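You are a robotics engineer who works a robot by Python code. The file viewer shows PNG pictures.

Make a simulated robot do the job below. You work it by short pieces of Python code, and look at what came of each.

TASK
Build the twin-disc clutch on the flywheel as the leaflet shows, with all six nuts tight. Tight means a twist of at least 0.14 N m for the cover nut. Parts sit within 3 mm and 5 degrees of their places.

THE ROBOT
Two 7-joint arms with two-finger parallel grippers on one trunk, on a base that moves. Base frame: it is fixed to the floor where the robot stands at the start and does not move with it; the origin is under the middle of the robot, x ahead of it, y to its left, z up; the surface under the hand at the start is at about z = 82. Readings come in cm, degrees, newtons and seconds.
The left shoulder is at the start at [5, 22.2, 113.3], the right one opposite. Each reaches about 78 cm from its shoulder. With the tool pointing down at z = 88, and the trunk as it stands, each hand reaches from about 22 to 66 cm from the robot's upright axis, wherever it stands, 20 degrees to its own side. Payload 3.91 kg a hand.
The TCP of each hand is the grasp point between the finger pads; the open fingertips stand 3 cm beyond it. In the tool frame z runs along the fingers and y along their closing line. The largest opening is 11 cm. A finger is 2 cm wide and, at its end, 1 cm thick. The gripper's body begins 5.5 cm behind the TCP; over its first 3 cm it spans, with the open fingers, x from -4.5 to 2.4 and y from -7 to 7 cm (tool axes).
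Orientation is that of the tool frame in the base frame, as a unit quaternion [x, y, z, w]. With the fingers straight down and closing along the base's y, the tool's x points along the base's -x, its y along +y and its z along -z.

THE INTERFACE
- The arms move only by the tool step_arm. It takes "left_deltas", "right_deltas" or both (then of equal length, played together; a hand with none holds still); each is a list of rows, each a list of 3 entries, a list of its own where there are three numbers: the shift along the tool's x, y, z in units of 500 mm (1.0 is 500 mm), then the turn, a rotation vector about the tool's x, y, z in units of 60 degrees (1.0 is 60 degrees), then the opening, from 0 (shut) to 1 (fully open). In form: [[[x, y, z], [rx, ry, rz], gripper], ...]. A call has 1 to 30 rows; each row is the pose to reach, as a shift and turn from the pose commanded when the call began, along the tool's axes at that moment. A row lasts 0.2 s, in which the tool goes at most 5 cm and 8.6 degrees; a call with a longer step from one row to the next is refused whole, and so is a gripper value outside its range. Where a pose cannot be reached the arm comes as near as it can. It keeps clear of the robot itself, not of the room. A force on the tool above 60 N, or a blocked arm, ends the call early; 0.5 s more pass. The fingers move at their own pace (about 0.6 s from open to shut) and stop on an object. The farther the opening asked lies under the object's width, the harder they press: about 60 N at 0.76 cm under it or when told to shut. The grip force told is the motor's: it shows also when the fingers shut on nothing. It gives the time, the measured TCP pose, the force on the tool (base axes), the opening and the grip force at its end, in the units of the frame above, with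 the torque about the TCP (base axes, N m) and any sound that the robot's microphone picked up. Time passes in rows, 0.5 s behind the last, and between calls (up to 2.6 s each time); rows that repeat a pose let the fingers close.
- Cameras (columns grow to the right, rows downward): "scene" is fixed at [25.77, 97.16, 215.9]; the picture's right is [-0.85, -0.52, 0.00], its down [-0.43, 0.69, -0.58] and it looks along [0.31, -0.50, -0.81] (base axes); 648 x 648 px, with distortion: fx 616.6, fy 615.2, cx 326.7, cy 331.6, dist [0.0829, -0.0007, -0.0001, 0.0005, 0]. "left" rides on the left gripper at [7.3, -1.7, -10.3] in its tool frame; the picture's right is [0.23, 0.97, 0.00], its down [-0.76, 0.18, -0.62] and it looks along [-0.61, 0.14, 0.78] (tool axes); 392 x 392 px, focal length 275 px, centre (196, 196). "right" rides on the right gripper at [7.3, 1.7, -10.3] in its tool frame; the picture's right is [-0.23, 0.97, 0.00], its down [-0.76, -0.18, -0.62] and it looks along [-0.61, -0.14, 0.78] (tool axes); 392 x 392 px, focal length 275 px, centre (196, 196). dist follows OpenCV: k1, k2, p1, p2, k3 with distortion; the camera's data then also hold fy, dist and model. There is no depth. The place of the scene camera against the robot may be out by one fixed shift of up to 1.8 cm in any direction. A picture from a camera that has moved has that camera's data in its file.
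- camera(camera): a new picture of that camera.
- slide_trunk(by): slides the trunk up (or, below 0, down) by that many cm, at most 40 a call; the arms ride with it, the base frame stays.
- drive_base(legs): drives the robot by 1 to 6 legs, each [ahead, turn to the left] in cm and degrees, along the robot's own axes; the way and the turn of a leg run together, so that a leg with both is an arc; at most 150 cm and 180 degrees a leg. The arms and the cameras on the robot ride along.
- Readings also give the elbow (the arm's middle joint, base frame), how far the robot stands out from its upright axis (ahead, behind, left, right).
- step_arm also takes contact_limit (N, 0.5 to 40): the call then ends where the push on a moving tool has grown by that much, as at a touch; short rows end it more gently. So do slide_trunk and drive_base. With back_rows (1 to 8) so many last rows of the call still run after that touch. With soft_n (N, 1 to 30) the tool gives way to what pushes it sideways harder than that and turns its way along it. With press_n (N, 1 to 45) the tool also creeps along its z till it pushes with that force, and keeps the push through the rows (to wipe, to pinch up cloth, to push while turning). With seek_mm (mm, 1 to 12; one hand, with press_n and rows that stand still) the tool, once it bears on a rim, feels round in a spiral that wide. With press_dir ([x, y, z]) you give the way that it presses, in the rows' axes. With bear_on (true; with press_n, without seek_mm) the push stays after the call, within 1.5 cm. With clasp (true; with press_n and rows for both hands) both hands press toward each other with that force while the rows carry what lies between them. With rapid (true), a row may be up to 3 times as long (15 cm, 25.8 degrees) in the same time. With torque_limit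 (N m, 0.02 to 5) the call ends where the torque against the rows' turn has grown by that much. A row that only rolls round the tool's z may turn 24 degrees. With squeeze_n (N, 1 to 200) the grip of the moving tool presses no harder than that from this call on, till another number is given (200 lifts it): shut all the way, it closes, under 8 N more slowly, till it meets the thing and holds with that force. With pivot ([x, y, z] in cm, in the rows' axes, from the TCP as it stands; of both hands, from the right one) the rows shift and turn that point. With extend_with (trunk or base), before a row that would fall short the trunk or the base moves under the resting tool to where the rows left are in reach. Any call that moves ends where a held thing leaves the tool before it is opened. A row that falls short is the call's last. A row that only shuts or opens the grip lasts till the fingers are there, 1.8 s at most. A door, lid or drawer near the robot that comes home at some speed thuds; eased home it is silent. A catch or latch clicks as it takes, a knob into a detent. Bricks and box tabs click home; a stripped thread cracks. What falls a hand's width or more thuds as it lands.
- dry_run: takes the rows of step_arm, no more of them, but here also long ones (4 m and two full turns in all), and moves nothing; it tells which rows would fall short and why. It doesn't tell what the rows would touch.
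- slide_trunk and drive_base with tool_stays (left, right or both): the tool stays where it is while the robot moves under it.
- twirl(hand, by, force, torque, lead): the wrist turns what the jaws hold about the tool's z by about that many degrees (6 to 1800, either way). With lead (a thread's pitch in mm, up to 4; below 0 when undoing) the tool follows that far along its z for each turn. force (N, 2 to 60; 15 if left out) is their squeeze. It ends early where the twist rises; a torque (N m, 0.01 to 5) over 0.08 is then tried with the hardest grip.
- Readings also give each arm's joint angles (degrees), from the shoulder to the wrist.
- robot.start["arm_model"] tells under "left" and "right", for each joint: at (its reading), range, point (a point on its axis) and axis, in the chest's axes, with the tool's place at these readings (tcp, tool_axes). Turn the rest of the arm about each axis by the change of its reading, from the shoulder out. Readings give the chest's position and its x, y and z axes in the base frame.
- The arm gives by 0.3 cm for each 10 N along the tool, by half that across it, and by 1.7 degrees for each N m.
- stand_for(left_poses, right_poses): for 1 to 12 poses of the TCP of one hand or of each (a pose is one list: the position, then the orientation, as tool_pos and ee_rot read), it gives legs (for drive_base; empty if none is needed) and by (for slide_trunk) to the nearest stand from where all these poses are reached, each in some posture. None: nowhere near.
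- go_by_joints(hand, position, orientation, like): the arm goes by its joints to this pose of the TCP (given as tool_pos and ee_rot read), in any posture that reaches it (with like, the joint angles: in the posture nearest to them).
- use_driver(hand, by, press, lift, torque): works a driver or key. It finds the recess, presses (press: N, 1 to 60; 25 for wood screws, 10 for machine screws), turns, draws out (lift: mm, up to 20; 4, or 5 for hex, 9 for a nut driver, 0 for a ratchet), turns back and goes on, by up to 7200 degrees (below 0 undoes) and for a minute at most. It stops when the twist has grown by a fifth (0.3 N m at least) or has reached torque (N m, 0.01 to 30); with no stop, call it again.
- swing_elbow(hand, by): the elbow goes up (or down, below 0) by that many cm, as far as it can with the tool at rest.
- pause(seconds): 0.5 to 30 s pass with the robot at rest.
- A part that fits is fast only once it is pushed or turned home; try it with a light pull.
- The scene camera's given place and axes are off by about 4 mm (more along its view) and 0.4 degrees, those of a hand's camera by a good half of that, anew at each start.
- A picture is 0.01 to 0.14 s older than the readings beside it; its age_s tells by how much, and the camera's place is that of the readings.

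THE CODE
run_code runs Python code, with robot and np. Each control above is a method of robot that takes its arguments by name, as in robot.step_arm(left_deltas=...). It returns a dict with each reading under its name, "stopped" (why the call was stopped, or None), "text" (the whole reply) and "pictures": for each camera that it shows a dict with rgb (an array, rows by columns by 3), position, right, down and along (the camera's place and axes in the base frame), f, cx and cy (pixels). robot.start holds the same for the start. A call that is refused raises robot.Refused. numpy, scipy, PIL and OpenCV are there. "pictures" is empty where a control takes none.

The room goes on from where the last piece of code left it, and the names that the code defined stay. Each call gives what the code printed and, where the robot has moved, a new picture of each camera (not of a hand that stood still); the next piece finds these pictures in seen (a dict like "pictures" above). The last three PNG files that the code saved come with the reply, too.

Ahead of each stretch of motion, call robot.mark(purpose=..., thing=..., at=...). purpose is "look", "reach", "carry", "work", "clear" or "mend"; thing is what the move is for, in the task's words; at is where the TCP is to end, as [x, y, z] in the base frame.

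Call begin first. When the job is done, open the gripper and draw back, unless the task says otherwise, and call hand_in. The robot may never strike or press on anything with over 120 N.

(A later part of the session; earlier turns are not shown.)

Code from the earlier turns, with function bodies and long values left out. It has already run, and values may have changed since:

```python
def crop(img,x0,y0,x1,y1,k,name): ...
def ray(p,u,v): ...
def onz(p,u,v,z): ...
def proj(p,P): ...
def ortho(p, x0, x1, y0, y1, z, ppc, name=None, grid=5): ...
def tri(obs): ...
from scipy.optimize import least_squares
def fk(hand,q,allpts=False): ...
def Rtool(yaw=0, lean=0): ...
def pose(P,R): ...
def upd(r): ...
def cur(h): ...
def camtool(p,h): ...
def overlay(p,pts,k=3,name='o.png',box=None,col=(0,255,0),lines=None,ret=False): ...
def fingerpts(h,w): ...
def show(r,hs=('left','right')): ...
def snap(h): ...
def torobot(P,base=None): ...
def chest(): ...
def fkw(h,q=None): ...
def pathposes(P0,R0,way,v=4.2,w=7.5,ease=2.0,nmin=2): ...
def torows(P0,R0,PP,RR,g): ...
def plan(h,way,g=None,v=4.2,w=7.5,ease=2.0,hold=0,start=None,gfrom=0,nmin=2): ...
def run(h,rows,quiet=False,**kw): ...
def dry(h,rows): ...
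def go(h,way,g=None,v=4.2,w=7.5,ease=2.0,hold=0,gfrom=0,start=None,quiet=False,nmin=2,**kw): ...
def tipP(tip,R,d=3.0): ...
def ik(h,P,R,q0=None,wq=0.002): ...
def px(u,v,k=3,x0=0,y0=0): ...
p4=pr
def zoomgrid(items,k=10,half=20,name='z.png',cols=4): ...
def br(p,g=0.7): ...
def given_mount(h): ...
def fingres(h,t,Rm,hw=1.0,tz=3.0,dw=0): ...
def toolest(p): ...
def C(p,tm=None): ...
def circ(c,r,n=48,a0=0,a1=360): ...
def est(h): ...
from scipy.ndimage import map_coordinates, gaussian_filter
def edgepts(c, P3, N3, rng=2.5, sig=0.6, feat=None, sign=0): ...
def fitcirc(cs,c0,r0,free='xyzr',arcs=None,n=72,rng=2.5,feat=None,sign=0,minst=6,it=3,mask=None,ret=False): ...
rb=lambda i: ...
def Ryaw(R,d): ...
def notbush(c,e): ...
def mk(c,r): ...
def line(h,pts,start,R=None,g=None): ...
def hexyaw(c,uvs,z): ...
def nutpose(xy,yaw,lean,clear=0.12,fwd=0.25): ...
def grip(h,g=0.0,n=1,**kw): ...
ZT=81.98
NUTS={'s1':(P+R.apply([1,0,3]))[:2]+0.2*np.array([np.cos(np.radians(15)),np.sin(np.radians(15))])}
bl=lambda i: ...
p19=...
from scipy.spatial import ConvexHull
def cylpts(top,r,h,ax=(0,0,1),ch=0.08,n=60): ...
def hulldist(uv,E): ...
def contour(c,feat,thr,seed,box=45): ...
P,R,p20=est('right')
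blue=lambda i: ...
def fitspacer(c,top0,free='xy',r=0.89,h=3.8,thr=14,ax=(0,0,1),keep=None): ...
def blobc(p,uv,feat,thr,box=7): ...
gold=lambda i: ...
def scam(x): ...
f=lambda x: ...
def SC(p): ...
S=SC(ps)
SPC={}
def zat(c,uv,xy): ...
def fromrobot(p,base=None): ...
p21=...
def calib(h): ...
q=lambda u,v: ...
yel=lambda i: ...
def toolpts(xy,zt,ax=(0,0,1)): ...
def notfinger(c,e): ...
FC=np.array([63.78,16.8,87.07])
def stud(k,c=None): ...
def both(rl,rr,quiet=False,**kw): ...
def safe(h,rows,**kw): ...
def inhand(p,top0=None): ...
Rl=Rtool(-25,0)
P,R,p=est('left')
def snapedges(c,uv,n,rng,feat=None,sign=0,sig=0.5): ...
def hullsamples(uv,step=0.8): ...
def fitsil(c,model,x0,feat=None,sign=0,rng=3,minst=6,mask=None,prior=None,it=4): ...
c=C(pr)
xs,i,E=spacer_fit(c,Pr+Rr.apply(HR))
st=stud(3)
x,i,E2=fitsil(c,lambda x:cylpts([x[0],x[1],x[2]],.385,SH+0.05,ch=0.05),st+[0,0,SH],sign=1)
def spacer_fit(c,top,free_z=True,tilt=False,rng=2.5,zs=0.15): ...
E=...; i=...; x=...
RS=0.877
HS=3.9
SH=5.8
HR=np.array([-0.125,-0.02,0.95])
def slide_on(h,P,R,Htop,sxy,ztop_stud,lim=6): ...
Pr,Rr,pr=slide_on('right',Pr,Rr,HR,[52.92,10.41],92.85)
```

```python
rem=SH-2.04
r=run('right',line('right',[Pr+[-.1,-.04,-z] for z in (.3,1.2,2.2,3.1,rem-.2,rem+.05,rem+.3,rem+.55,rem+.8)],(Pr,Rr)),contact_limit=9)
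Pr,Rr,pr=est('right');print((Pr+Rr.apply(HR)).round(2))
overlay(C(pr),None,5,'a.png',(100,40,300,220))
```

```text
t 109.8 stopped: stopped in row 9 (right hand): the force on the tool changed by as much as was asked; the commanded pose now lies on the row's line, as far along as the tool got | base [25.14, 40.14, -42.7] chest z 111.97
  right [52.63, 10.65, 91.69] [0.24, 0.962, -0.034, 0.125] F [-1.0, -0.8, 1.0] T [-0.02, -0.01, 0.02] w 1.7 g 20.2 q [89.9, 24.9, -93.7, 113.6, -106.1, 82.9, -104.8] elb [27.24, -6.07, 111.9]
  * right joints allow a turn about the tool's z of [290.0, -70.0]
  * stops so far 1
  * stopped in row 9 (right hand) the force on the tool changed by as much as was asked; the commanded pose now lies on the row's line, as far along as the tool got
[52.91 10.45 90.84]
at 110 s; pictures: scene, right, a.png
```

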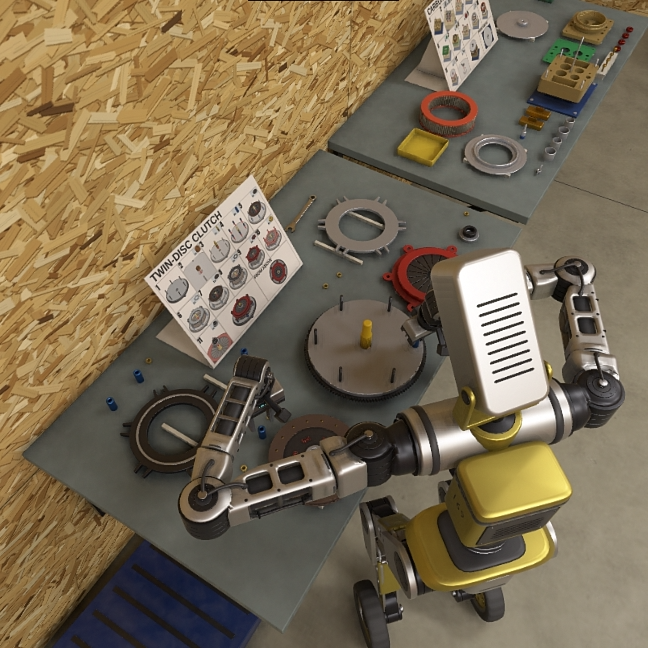

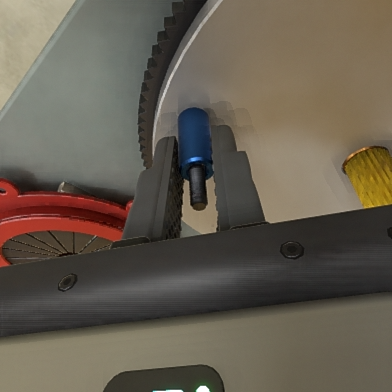

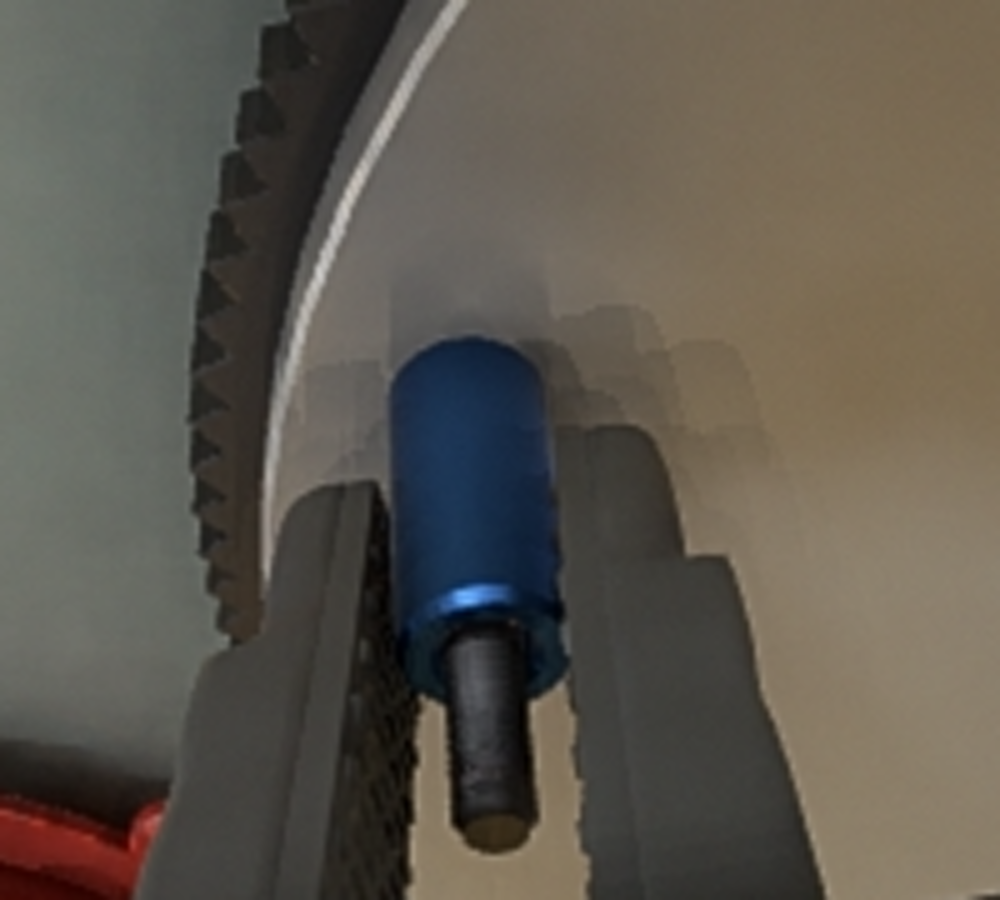

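```python
x,i,E=spacer_fit(C(p),np.r_[SPC['e'],ZT+HS],False);print(x,i)
Pl=tipP(np.r_[x,ZT+HS-1.9],Rl)
rl=plan('left',[(Pl+[0,0,2.4],Rl),(Pl,Rl)],start=(P,R),v=2.5,nmin=3,g=0.29)
rr=line('right',[Pr+[0,0,.05],Pr+[0,0,.1]],(Pr,Rr),g=0.3)+plan('right',[(Pr+[0,0,5],Rr),(fromrobot([37,-17,101]),Rtool(-40,5))],g=0.3,start=(Pr,Rr))
robot.mark(purpose='reach',thing='spacer',at=Pl.tolist())
r=both(rl,rr)
r=grip('left',squeeze_n=25)
def held_spacer(h,xy):
    P,R,p=est(h);x,i,E=spacer_fit(C(p),np.r_[xy,ZT+HS],False);x2,i2,E=spacer_fit(C(p),np.r_[x,ZT+HS],True)
    H1=R.inv().apply(np.r_[x,ZT+HS]-P);H2=R.inv().apply(x2-P);print('in hand',H1.round(3),i,H2.round(3),i2)
    return P,R,p,(2*H1+H2)/3
P,R,p,HL=held_spacer('left',x)
```

```text
[72.961 49.648] (145, 0.17)
t 112.0 stopped: None | base [25.14, 40.14, -42.7] chest z 111.98
  left [72.81, 49.67, 86.94] [0.218, 0.976, 0.001, 0.003] F [-0.4, 0.3, 0.5] T [-0.02, 0.0, 0.01] w 3.26 g 0.1 q [71.3, 97.1, -86.1, 127.4, -97.4, 77.0, -131.0] elb [63.29, 75.87, 112.84]
  right [40.73, 2.58, 100.94] [0.342, 0.939, -0.012, 0.041] F [-0.7, -1.3, -0.2] T [-0.04, -0.03, -0.04] w 3.27 g 0.1 q [97.5, 50.3, -82.1, 122.2, -83.0, 97.0, -110.4] elb [14.06, -9.38, 114.91]
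  * left joints allow a turn about the tool's z of [40.0, -300.0]
  * right joints allow a turn about the tool's z of [280.0, -60.0]
  * stops so far 1
t 113.2 stopped: None | base [25.14, 40.14, -42.7] chest z 111.98
  left [72.82, 49.68, 86.94] [0.218, 0.976, 0.001, 0.003] F [1.1, 0.5, 0.1] T [0.03, 0.0, -0.02] w 1.67 g 20.8 q [71.3, 97.1, -86.1, 127.4, -97.4, 77.0, -131.0] elb [63.29, 75.87, 112.84]
  * left joints allow a turn about the tool's z of [40.0, -300.0]
  * stops so far 1
in hand [-4.400e-02 -1.000e-03  1.085e+00] (153, 0.21) [-0.09  0.02  1.17] (167, 0.3)
at 113 s; pictures: scene, right, left
```

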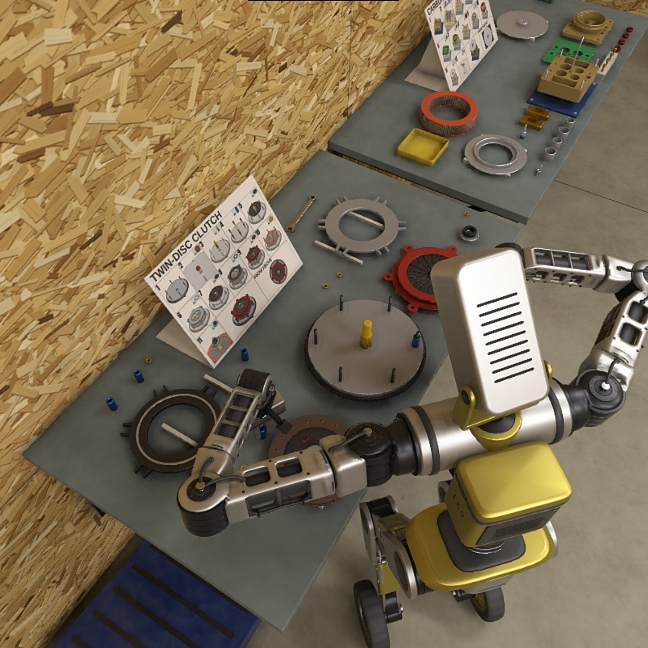

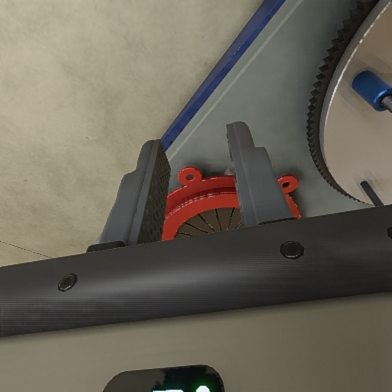

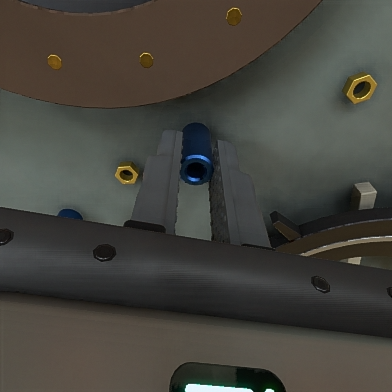

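```python
def stud_fit(p,k,mask=None):
    c=C(p);st=stud(k)
    x,i,E=fitsil(c,lambda x:cylpts(x,.378,SH+0.03,ch=0.05),st+[0,0,SH],sign=1,mask=mask,rng=4,prior=lambda y:[(y[2]-FC[2]-SH)*8])
    print('stud',k,x,i,'model',st.round(2));return x,E
def to_stud(h,P,R,H,k,dyaw,via,hover=3.2):
    Rs=Ryaw(R,dyaw);T=stud(k)+[0,0,SH+hover+HS]-Rs.apply(H)
    robot.mark(purpose='carry',thing='spacer',at=(T-[0,0,SH+hover]).tolist())
    way=[(P+[0,0,4.5],R)]+[(np.array(v[:3],float),Ryaw(R,dyaw*v[3])) for v in via]+[(T,Rs)]
    safe(h,plan(h,way,start=(P,R)))
    P,R,p=est(h)
    top=P+R.apply(H);x,i,E1=spacer_fit(C(p),top,True);print('held',R.inv().apply(x-P).round(3),i,H.round(3))
    sp=proj(C(p),cylpts(top,RS+.1,HS+.1))
    xs,E=stud_fit(p,k,mask=lambda E,n:hulldist(sp,E)>1)
    zoomgrid([(p,196,115,np.r_[E,E1])],k=5,half=85,name='a.png')
    return P,R,p,xs
P,R,p,xs=to_stud('left',P,R,HL,2,-30,[(63,37,100,.6)])
```

```text
t 116.1 stopped: None | base [25.14, 40.14, -42.7] chest z 112.04
  left [53.08, 23.04, 101.15] [0.46, 0.888, -0.003, 0.002] F [-0.4, 0.1, -0.9] T [-0.01, 0.03, 0.01] w 1.67 g 20.9 q [95.4, 28.7, -78.6, 121.0, -78.8, 99.2, -98.2] elb [72.33, 44.05, 115.02]
  * left joints allow a turn about the tool's z of [70.0, -320.0]
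  * stops so far 1
held [-0.08  -0.002  1.143] (179, 0.29) [-0.059  0.006  1.114]
stud 2 [52.863 23.036 92.847] (98, 0.08) model [52.95 23.05 87.07]
at 116 s; pictures: scene, left, a.png
```

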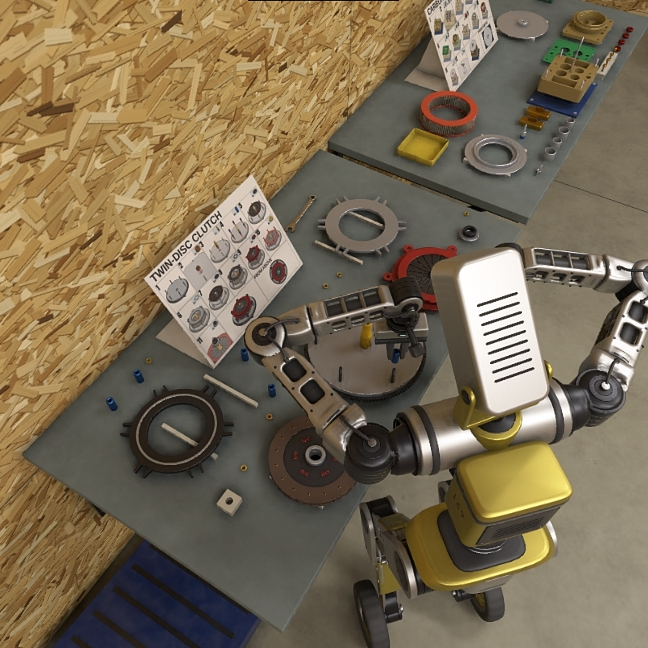

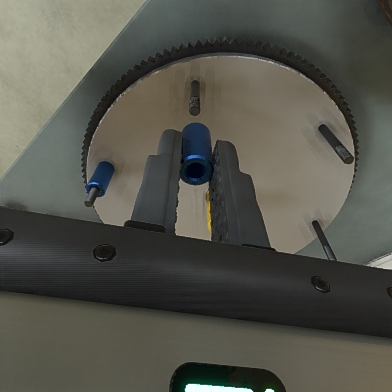

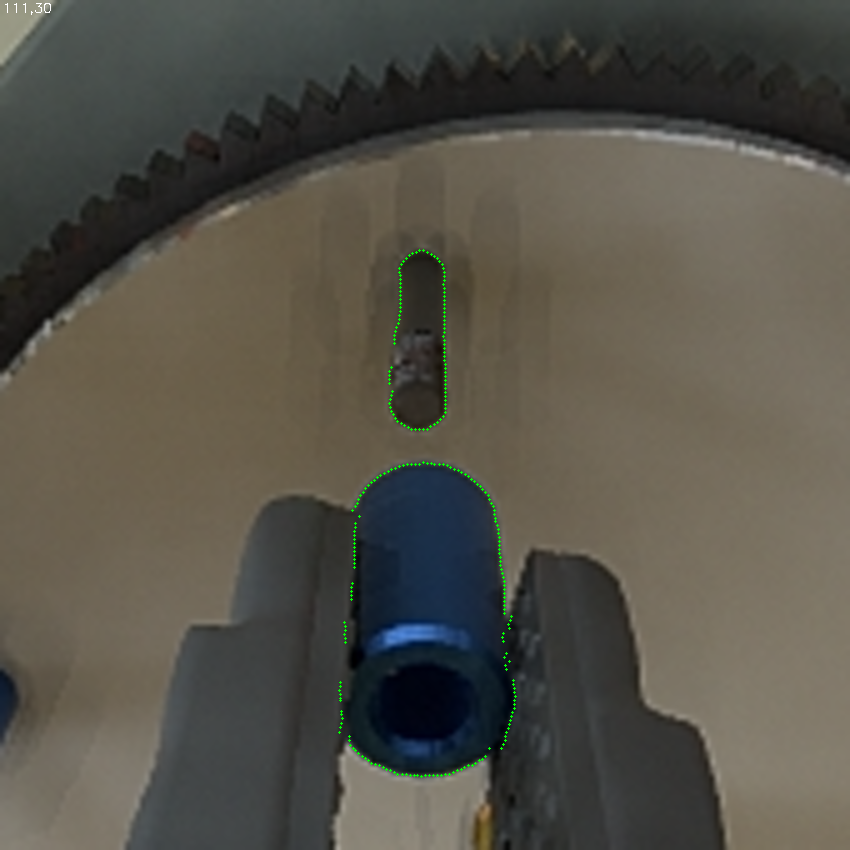

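```python
STUDS={3:np.array([52.91,10.42]),2:xs[:2]}
P,R,p=slide_on('left',P,R,HL,xs[:2],xs[2],lim=9)
overlay(C(p),None,4,'a.png',(100,40,300,240))
```

```text
t 121.2 stopped: stopped in row 13 (left hand): the force on the tool changed by as much as was asked; the commanded pose now lies on the row's line, as far along as the tool got | base [25.14, 40.14, -42.7] chest z 112.03
  left [52.83, 23.14, 91.86] [0.46, 0.888, -0.003, 0.002] F [1.0, -0.3, 0.8] T [-0.01, 0.01, -0.02] w 1.67 g 21.3 q [85.2, 29.5, -87.7, 123.8, -93.7, 92.0, -97.9] elb [72.4, 44.6, 109.95]
  * left joints allow a turn about the tool's z of [70.0, -270.0]
  * stops so far 1
  * stopped in row 13 (left hand) the force on the tool changed by as much as was asked; the commanded pose now lies on the row's line, as far along as the tool got
depth [ 0.05 -0.04  5.96]
at 121 s; pictures: scene, left, a.png
```

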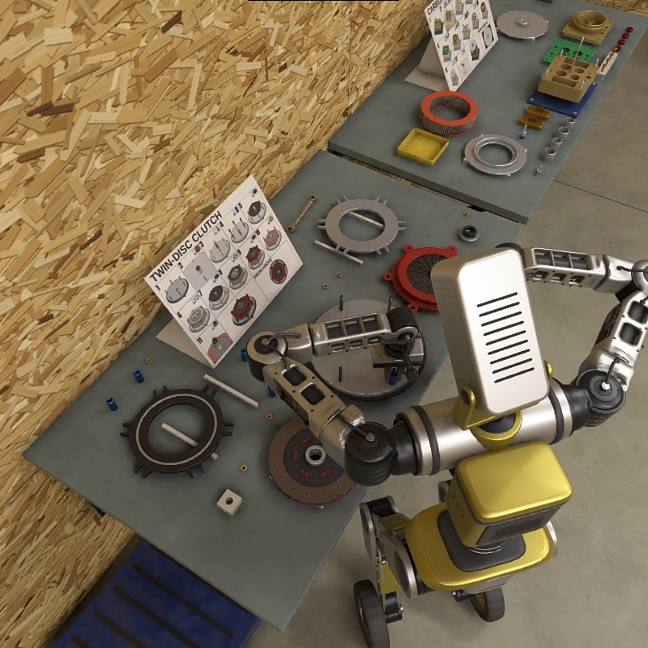

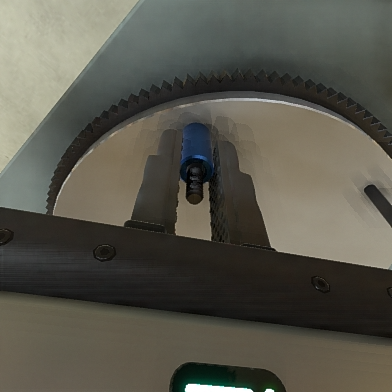

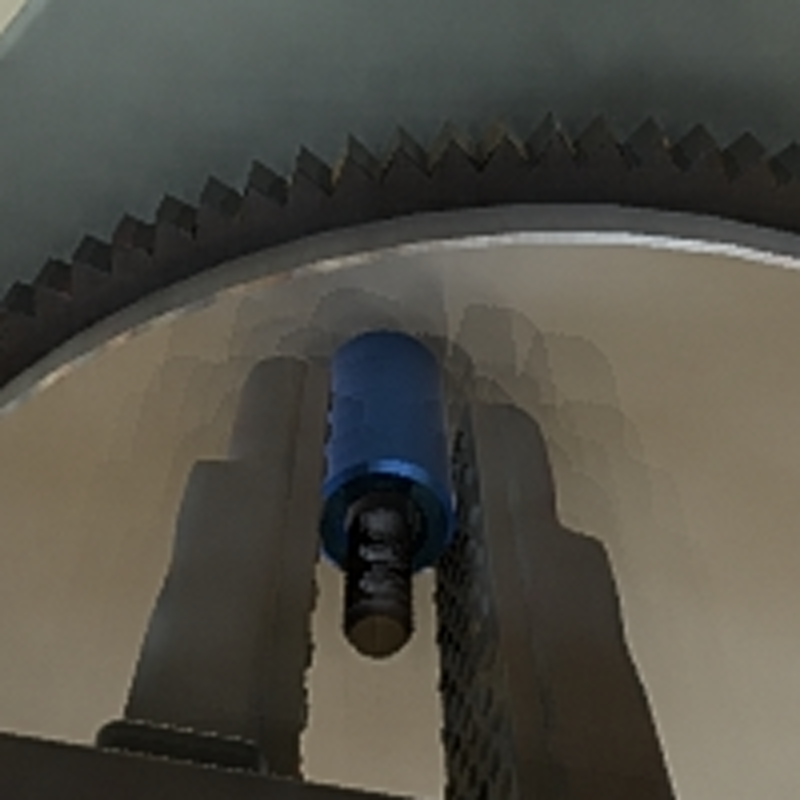

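```python
def spacer_pose(xy,yaw,lean):
    R_=Rtool(yaw,lean);d=np.array([np.cos(np.radians(yaw)),np.sin(np.radians(yaw)),0])
    return tipP(np.r_[xy,ZT+HS-1.9+0.3*np.sin(np.radians(lean))]+d*0.95*np.tan(np.radians(lean)),R_),R_
def fetch_spacer(h,P,R,xy,yaw,lean,via,g=0.3):
    P_,R_=spacer_pose(xy,yaw,lean);robot.mark(purpose='reach',thing='spacer',at=P_.tolist())
    back=-np.array([np.cos(np.radians(yaw)),np.sin(np.radians(yaw)),0])*np.tan(np.radians(lean))*2.5
    rows=line(h,[P+[0,0,.05],P+[0,0,.1]],(P,R),g=g)+plan(h,[(P+[0,0,5.2],R)]+via+[(P_+back+[0,0,5],R_)],g=g,start=(P,R))
    safe(h,rows);P,R,p=est(h)
    x,i,E=spacer_fit(C(p),np.r_[xy,ZT+HS],False,rng=6);x,i,E=spacer_fit(C(p),np.r_[x,ZT+HS],False);print('spacer at',x,i)
    zoomgrid([(p,196,115,E)],k=5,half=60,name='b.png')
    if i[1]>0.35 or np.linalg.norm(x-xy)>0.9: raise RuntimeError('check fit')
    P_,R_=spacer_pose(x,yaw,lean)
    rows=plan(h,[(P_+back*.2+[0,0,2.4],R_),(P_,R_)],start=(P,R),v=2.5,nmin=3);rows+=[[rows[-1][0],rows[-1][1],0.0]]
    safe(h,rows,squeeze_n=25)
    return held_spacer(h,x)
P,R,p,HL=fetch_spacer('left',P,R,SPC['d'],-30,0,[([66,33,98.5],Rtool(-42,0))])
```

```text
t 124.7 stopped: None | base [25.14, 40.14, -42.7] chest z 112.29
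  left [77.59, 38.75, 91.98] [0.263, 0.965, 0.003, -0.002] F [-0.3, 0.1, 0.5] T [0.02, -0.02, 0.01] w 3.27 g 0.0 q [80.4, 73.5, -81.3, 110.8, -92.7, 90.8, -130.6] elb [70.13, 66.56, 110.94]
  * left joints allow a turn about the tool's z of [40.0, -300.0]
  * stops so far 1
spacer at [77.406 39.   ] (152, 0.08)
t 127.0 stopped: None | base [25.14, 40.14, -42.7] chest z 112.29
  left [77.37, 39.18, 87.08] [0.254, 0.967, 0.0, 0.002] F [-0.7, 0.0, 0.8] T [0.01, 0.0, 0.01] w 1.68 g 21.7 q [74.4, 73.7, -84.0, 110.8, -97.5, 83.1, -129.2] elb [70.32, 66.64, 109.86]
  * left joints allow a turn about the tool's z of [40.0, -300.0]
  * stops so far 1
in hand [-0.038 -0.031  1.167] (155, 0.18) [-0.074 -0.022  1.234] (160, 0.2)
at 127 s; pictures: scene, left, b.png
```

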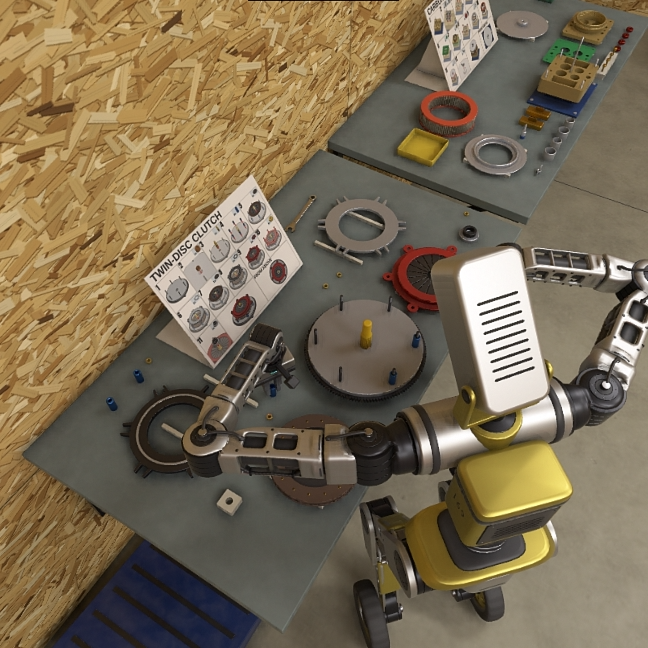

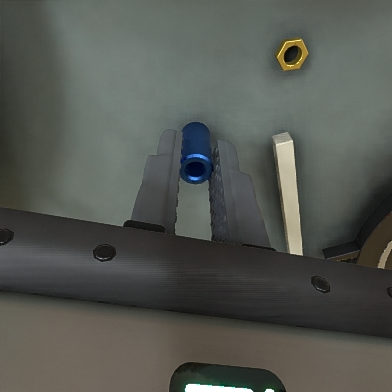

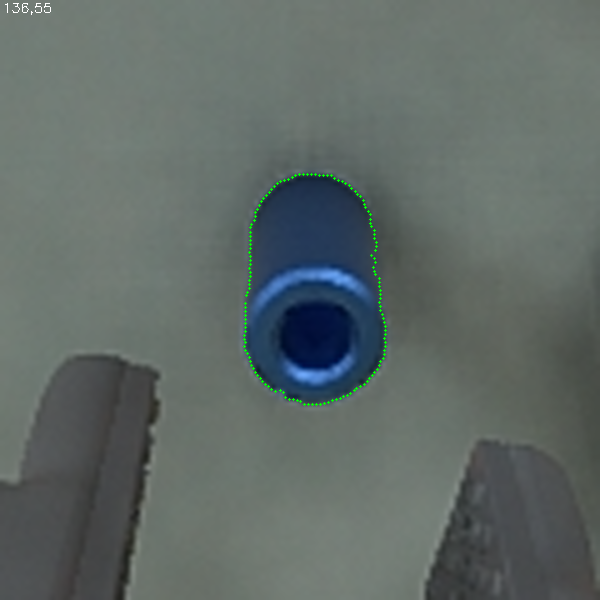

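```python
def put_spacer(h,P,R,H,k,dyaw,via,hover=3.2):
    P,R,p,xs=to_stud(h,P,R,H,k,dyaw,via,hover)
    if np.linalg.norm(xs[:2]-stud(k)[:2])>0.4: raise RuntimeError('stud off')
    STUDS[k]=xs[:2]
    P,R,p=slide_on(h,P,R,H,xs[:2],xs[2],lim=9);print('spacer bottom z',(P+R.apply(H))[2]-HS)
    return P,R,p
P,R,p=put_spacer('left',P,R,HL,1,-15,[(70,34,100,.6)])
```

```text
t 129.4 stopped: None | base [25.14, 40.14, -42.7] chest z 111.91
  left [63.66, 29.39, 101.27] [0.378, 0.926, 0.001, 0.003] F [-0.3, 0.2, 0.2] T [0.03, 0.02, 0.03] w 1.67 g 21.2 q [94.4, 51.3, -77.6, 122.3, -79.4, 101.8, -109.2] elb [73.56, 55.79, 113.89]
  * left joints allow a turn about the tool's z of [60.0, -280.0]
  * stops so far 1
held [-0.078 -0.01   1.24 ] (152, 0.09) [-0.05  -0.028  1.189]
stud 1 [63.796 29.442 92.877] (93, 0.07) model [63.78 29.3  87.07]
t 134.5 stopped: stopped in row 13 (left hand): the force on the tool changed by as much as was asked; the commanded pose now lies on the row's line, as far along as the tool got | base [25.14, 40.14, -42.7] chest z 111.9
  left [63.62, 29.5, 92.0] [0.38, 0.925, 0.0, 0.002] F [-0.6, 0.4, 0.7] T [0.03, -0.02, 0.01] w 1.67 g 21.3 q [83.1, 53.0, -83.9, 124.8, -93.5, 92.8, -110.2] elb [73.76, 56.52, 109.83]
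  * left joints allow a turn about the tool's z of [60.0, -280.0]
  * stops so far 1
  * stopped in row 13 (left hand) the force on the tool changed by as much as was asked; the commanded pose now lies on the row's line, as far along as the tool got
depth [0.1  0.06 5.9 ]
spacer bottom z 86.97322111764579
at 135 s; pictures: scene, left, a.png
```

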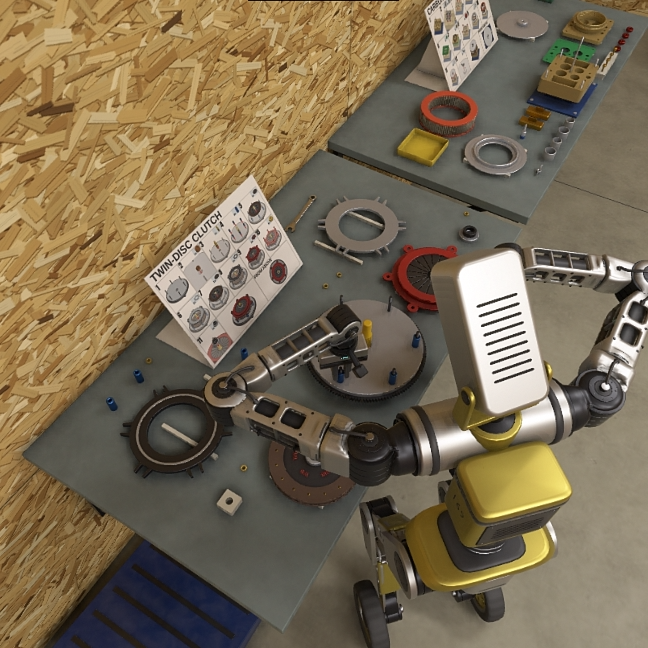

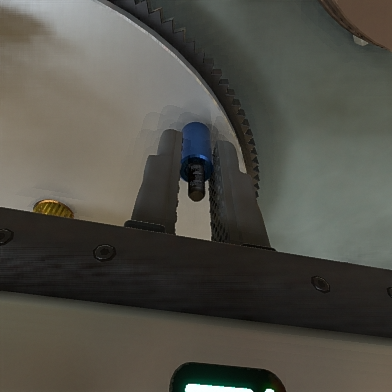

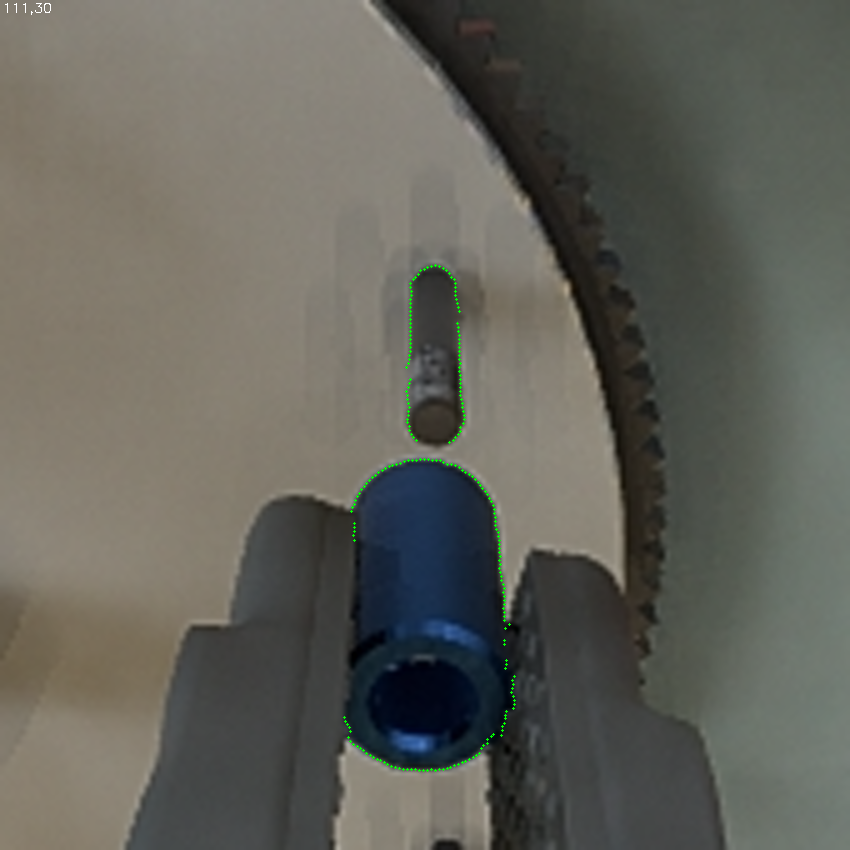

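```python
def ony(c,uv,y): d=ray(c,*uv);o_=np.array(c['position']);return o_+d*(y-o_[1])/d[1]
bl_=onz(S,213.5,368.5,ZT);br_=onz(S,302.9,263.5,ZT);print(bl_,br_,ony(S,(144.1,278.5),bl_[1]),ony(S,(251.1,174.5),br_[1]))
tl=ony(S,(144.1,278.5),bl_[1]);xb=bl_[0]+(tl[0]-bl_[0])*(92-ZT)/(tl[2]-ZT);print('leaflet x at z=92',xb)
if xb>97.5:
    P,R,p,HL=fetch_spacer('left',P,R,SPC['c'],-18,0,[([77,32,98],Rtool(-30,0))])
```

```text
[94.30723651 40.49563006 81.98      ] [94.33371118 -1.4179098  81.98      ] [109.1171472   40.49563006 107.93957368] [109.52882498  -1.4179098  107.52584083]
leaflet x at z=92 100.02363643849425
t 137.8 stopped: None | base [25.14, 40.14, -42.7] chest z 112.28
  left [89.53, 33.49, 91.93] [0.156, 0.988, 0.002, -0.002] F [-0.7, 0.2, 0.4] T [0.02, -0.02, 0.05] w 3.25 g 0.0 q [82.6, 54.9, -80.9, 72.6, -95.0, 91.9, -137.8] elb [73.63, 57.54, 110.28]
  * left joints allow a turn about the tool's z of [30.0, -310.0]
  * stops so far 1
spacer at [89.396 34.036] (153, 0.17)
t 140.1 stopped: None | base [25.14, 40.14, -42.7] chest z 112.28
  left [89.28, 34.2, 87.0] [0.157, 0.988, -0.001, 0.003] F [-0.2, 0.4, -0.2] T [0.0, 0.02, -0.01] w 1.69 g 20.7 q [77.2, 56.0, -81.9, 73.5, -96.2, 85.3, -137.8] elb [73.33, 58.15, 108.37]
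  * left joints allow a turn about the tool's z of [30.0, -310.0]
  * stops so far 1
in hand [-0.107 -0.003  1.154] (164, 0.31) [-0.231  0.055  1.379] (175, 0.42)
at 140 s; pictures: scene, left, b.png
```

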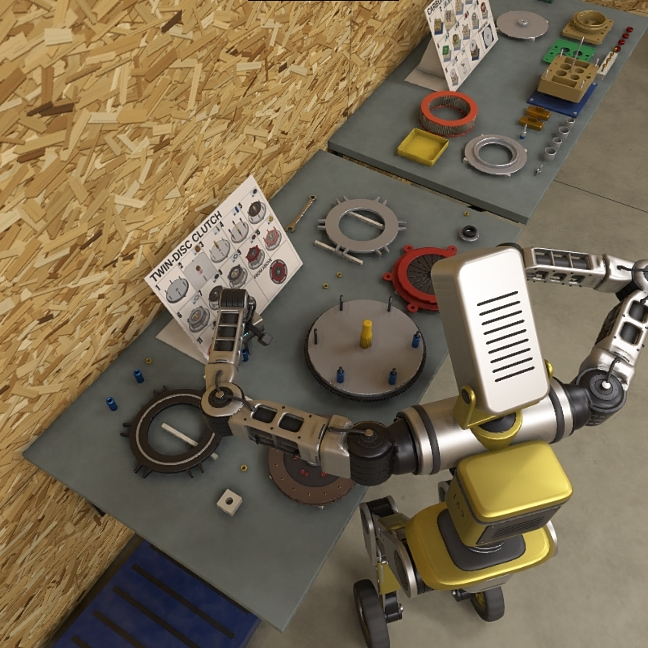

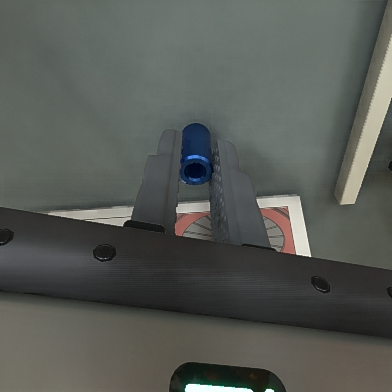

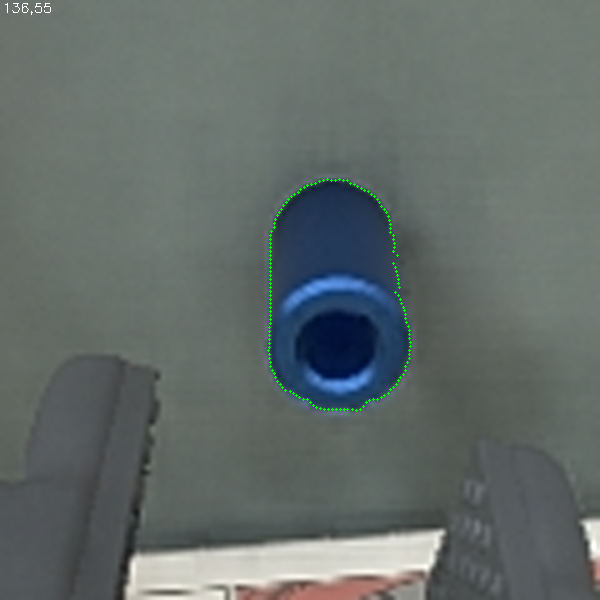

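```python
HL=np.array([-0.115,0.0,1.17])
P,R,p=put_spacer('left',P,R,HL,5,-27,[(82,22,99.5,.55)])
```

```text
t 142.8 stopped: None | base [25.14, 40.14, -42.7] chest z 112.02
  left [74.56, 10.67, 101.27] [0.385, 0.923, -0.003, 0.003] F [-0.8, 0.3, -0.9] T [-0.01, -0.01, -0.04] w 1.69 g 21.7 q [94.5, 17.5, -80.6, 59.4, -91.9, 101.0, -140.3] elb [69.93, 38.75, 114.61]
  * left joints allow a turn about the tool's z of [30.0, -310.0]
  * stops so far 1
held [-0.167  0.008  1.262] (182, 0.2) [-0.115  0.     1.17 ]
stud 5 [74.721 10.526 92.849] (95, 0.08) model [74.61 10.55 87.07]
t 147.9 stopped: stopped in row 13 (left hand): the force on the tool changed by as much as was asked; the commanded pose now lies on the row's line, as far along as the tool got | base [25.14, 40.14, -42.7] chest z 112.01
  left [74.59, 10.76, 92.01] [0.383, 0.924, -0.003, 0.003] F [0.5, 0.1, 0.6] T [0.01, -0.01, -0.02] w 1.69 g 21.3 q [85.6, 19.2, -83.9, 62.5, -95.9, 91.8, -139.3] elb [70.4, 39.75, 110.3]
  * left joints allow a turn about the tool's z of [30.0, -310.0]
  * stops so far 1
  * stopped in row 13 (left hand) the force on the tool changed by as much as was asked; the commanded pose now lies on the row's line, as far along as the tool got
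depth [ 0.04 -0.1   5.89]
spacer bottom z 86.96100991256284
at 148 s; pictures: scene, left, a.png
```

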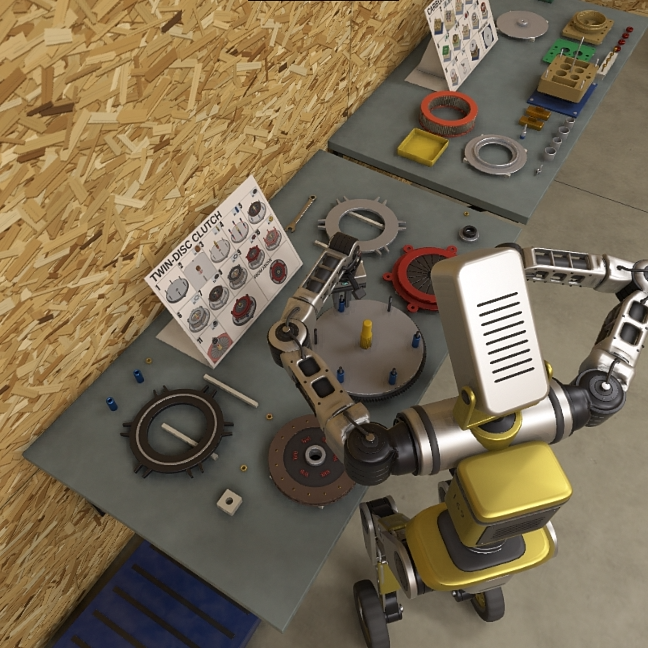

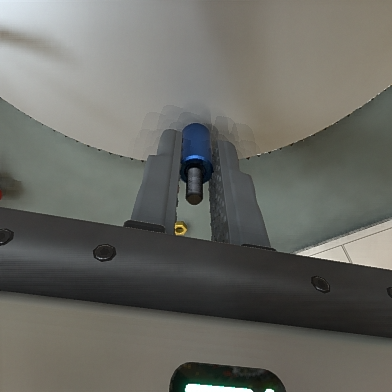

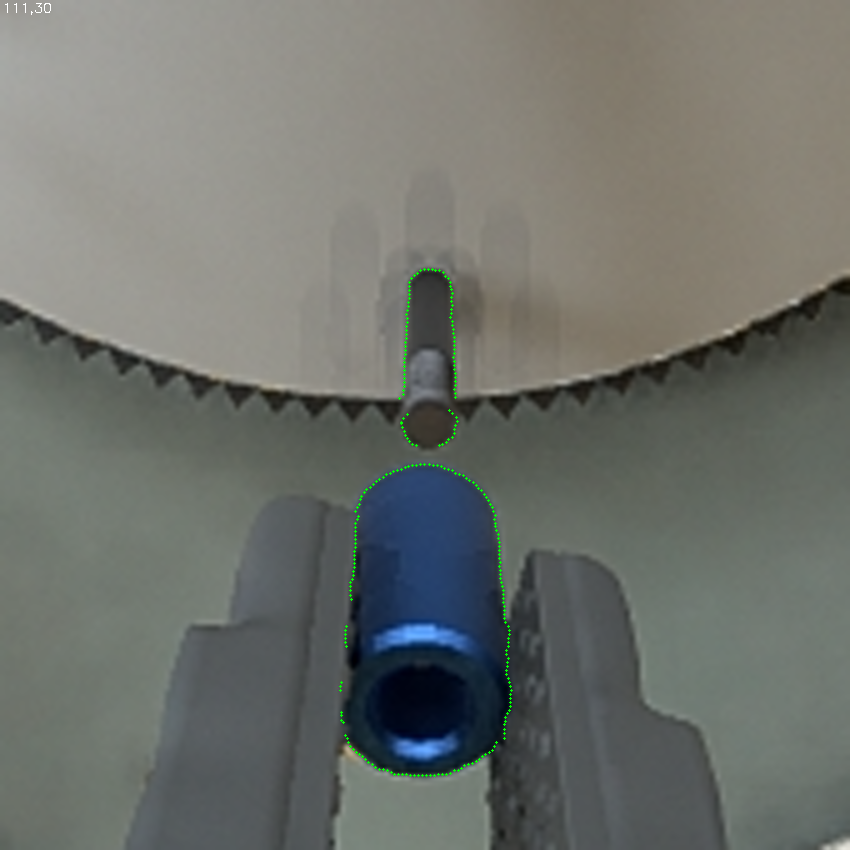

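```python
SPC['b']=np.array([107.85,52.9]);SPC['a']=np.array([107.9,62.2])
P,R,p,HL=fetch_spacer('left',P,R,SPC['b'],12,24,[([81,30,98.5],Rtool(-22,8)),([92,49,96],Rtool(5,20))])
overlay(C(p),None,3,'a.png',(0,0,392,260))
```

```text
t 152.7 stopped: None | base [25.14, 40.14, -42.7] chest z 112.19
  left [105.81, 52.55, 91.89] [-0.102, 0.973, 0.024, 0.205] F [0.4, 0.8, 0.7] T [-0.01, -0.01, 0.02] w 3.3 g 0.2 q [80.8, 65.8, -81.0, 51.9, -109.7, 70.5, -136.4] elb [71.97, 63.09, 110.12]
  * left joints allow a turn about the tool's z of [30.0, -310.0]
  * stops so far 1
spacer at [108.021  53.092] (178, 0.17)
t 155.3 stopped: None | base [25.14, 40.14, -42.7] chest z 112.19
  left [107.16, 52.75, 86.62] [-0.105, 0.973, 0.021, 0.205] F [0.0, -0.1, 0.1] T [0.04, 0.0, -0.02] w 1.66 g 23.8 q [74.9, 60.6, -80.9, 41.2, -106.9, 62.6, -140.0] elb [72.64, 60.62, 107.98]
  * left joints allow a turn about the tool's z of [30.0, -310.0]
  * stops so far 1
in hand [-0.237 -0.038  0.898] (211, 0.34) [-0.289 -0.022  1.029] (207, 0.18)
at 155 s; pictures: scene, left, b.png, a.png
```

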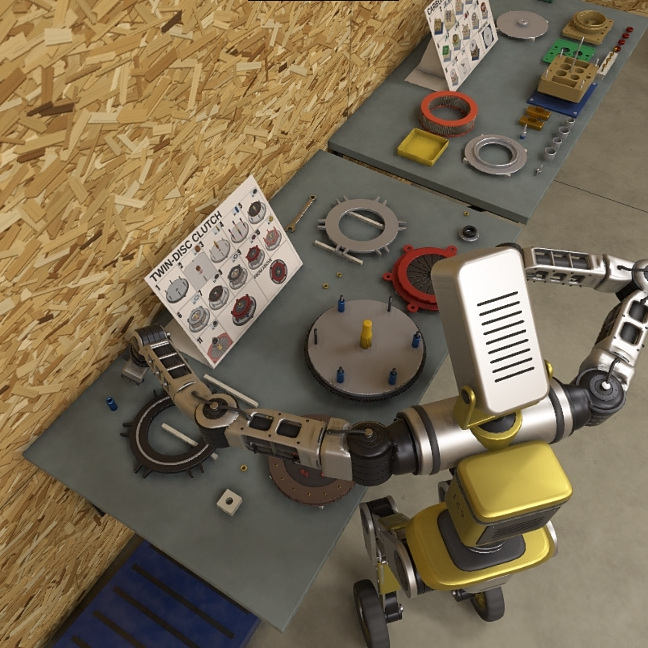

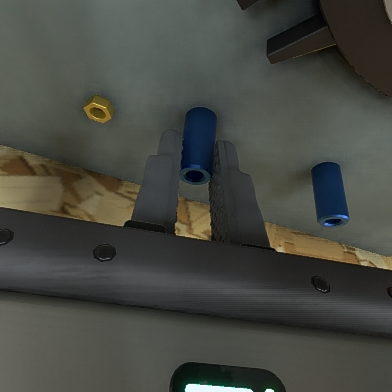

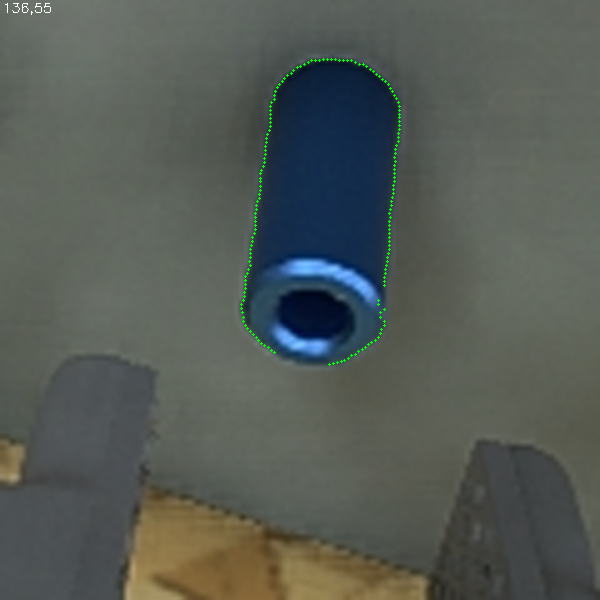

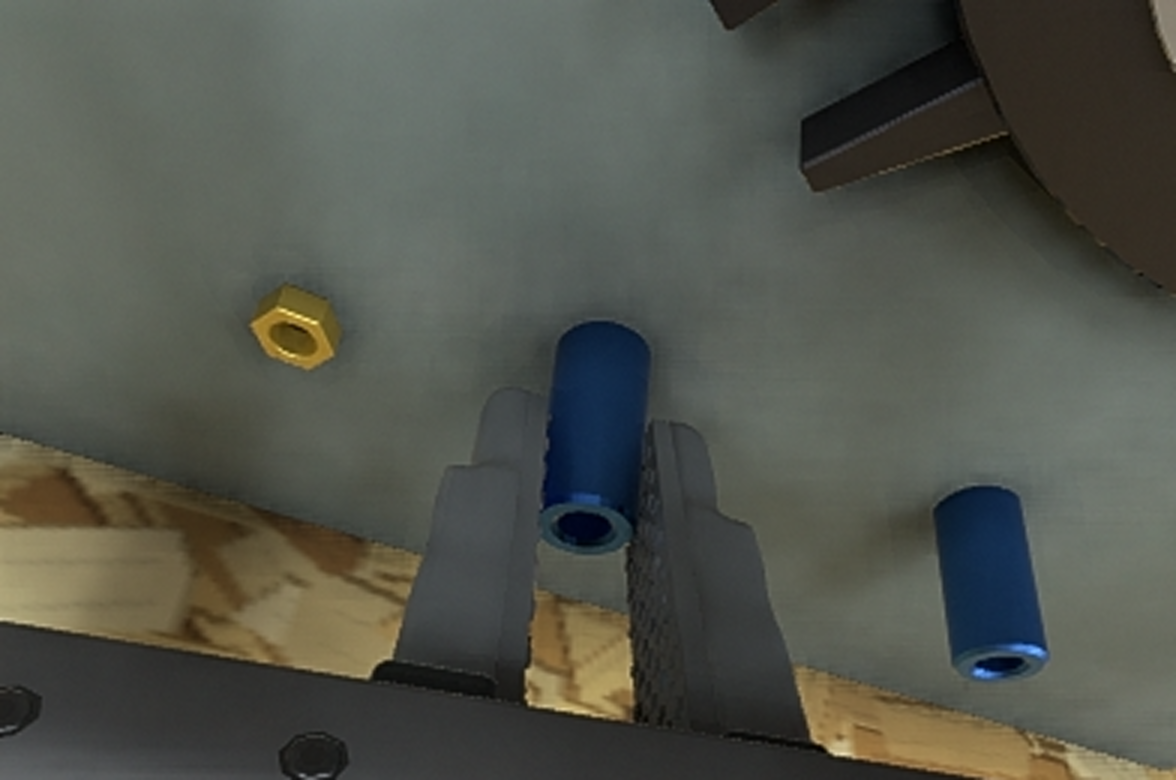

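```python
c=C(p);pfar=p
x,i,E=spacer_fit(c,np.r_[SPC['a'],ZT+HS],False,rng=7);x,i,E=spacer_fit(c,np.r_[x,ZT+HS],False);print(x,i);SPC['a']=x
m,rr,a=hexyaw(c,[px(u,v) for u,v in [(250,323),(275,305),(317,321),(335,354),(309,369),(268,355)]],ZT+.65);print(m,rr,a);NUTS['far']=m[:2];ya_far=a
P,R,p=put_spacer('left',P,R,HL,4,-37,[(93,50,97,.15),(80,29,101.5,.55),(70,10,102,.9)],hover=2.5)
```

```text
[107.881  62.056] (200, 0.18)
[109.64  47.69  82.63] 0.756 -29.66866815610013
t 159.9 stopped: None | base [25.14, 40.14, -42.7] chest z 112.07
  left [63.2, 4.75, 99.82] [0.21, 0.955, -0.044, 0.204] F [-1.2, -0.6, -0.3] T [0.01, 0.02, -0.02] w 1.66 g 24.0 q [92.2, 7.8, -83.3, 81.7, -113.1, 97.6, -91.0] elb [67.05, 34.66, 113.16]
  * left joints allow a turn about the tool's z of [80.0, -270.0]
  * stops so far 1
held [-0.301 -0.009  1.04 ] (203, 0.17) [-0.254 -0.033  0.942]
stud 4 [63.853  4.148 92.995] (189, 0.17) model [63.78  4.3  87.07]
t 164.8 stopped: stopped in row 13 (left hand): the force on the tool changed by as much as was asked; the commanded pose now lies on the row's line, as far along as the tool got | base [25.14, 40.14, -42.7] chest z 112.06
  left [63.19, 4.39, 91.66] [0.21, 0.955, -0.044, 0.204] F [0.6, 0.4, 1.1] T [0.0, -0.03, -0.01] w 1.66 g 24.1 q [85.0, 7.6, -89.3, 80.9, -118.9, 89.9, -88.5] elb [67.15, 34.47, 109.71]
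  * left joints allow a turn about the tool's z of [90.0, -280.0]
  * stops so far 1
  * stopped in row 13 (left hand) the force on the tool changed by as much as was asked; the commanded pose now lies on the row's line, as far along as the tool got
depth [0.05 0.03 5.94]
spacer bottom z 87.05142948927862
at 165 s; pictures: scene, left, a.png
```

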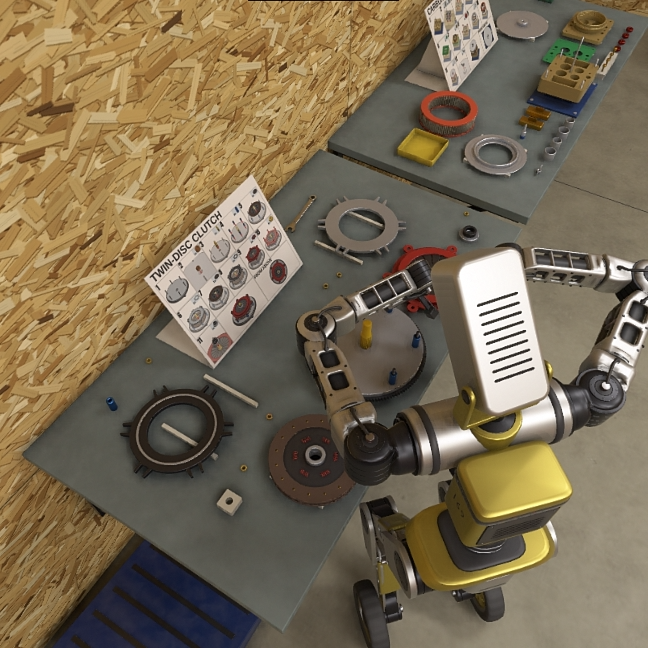

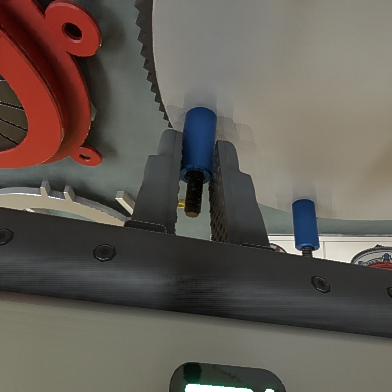

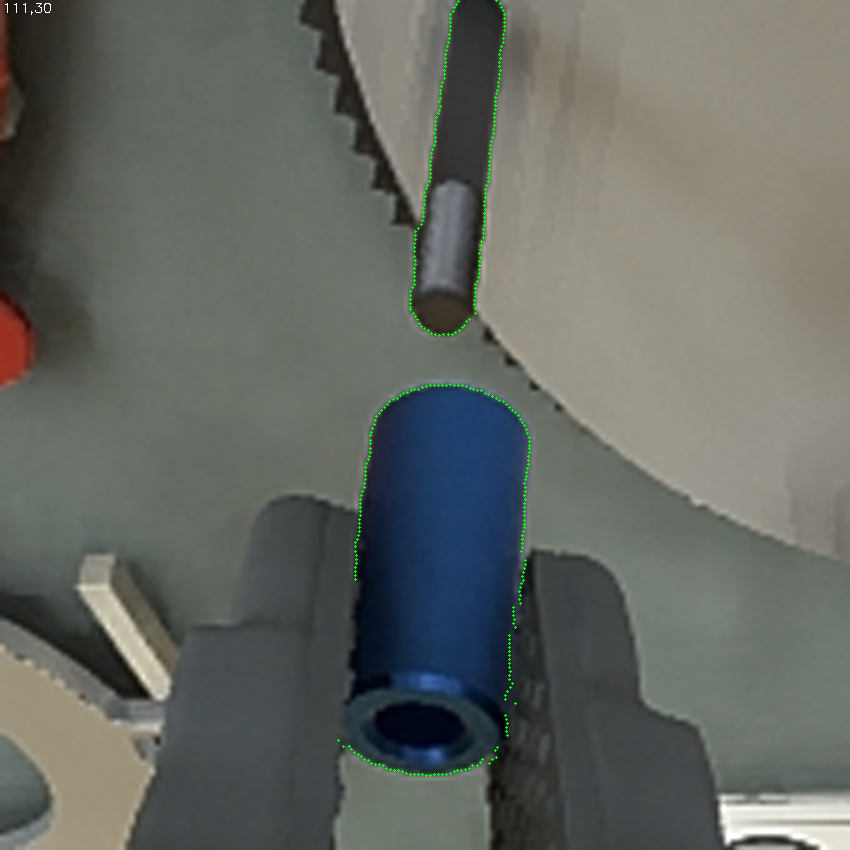

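```python
P,R,p,HL=fetch_spacer('left',P,R,SPC['a'],18,25,[([70,10,101.5],Rtool(-20,24)),([80,32,100],Rtool(-5,24)),([93,55,96],Rtool(12,25))])
```

```text
t 170.2 stopped: None | base [25.14, 40.14, -42.7] chest z 112.43
  left [106.06, 61.36, 91.83] [-0.149, 0.965, 0.035, 0.213] F [-0.9, -0.2, 0.0] T [0.02, -0.02, 0.0] w 3.3 g 0.0 q [79.6, 73.1, -81.9, 49.7, -107.2, 67.3, -139.4] elb [70.76, 66.63, 110.79]
  * left joints allow a turn about the tool's z of [30.0, -310.0]
  * stops so far 1
spacer at [108.17   62.336] (184, 0.08)
t 172.6 stopped: None | base [25.14, 40.14, -42.7] chest z 112.43
  left [107.29, 62.03, 86.62] [-0.155, 0.964, 0.032, 0.215] F [-0.4, 0.7, -0.5] T [-0.01, -0.04, -0.01] w 1.69 g 20.5 q [72.8, 67.5, -81.9, 38.3, -102.6, 58.9, -143.4] elb [71.67, 63.88, 108.83]
  * left joints allow a turn about the tool's z of [30.0, -310.0]
  * stops so far 1
in hand [-0.249 -0.017  1.005] (217, 0.18) [-0.255 -0.017  1.02 ] (217, 0.19)
at 173 s; pictures: scene, left, b.png
```

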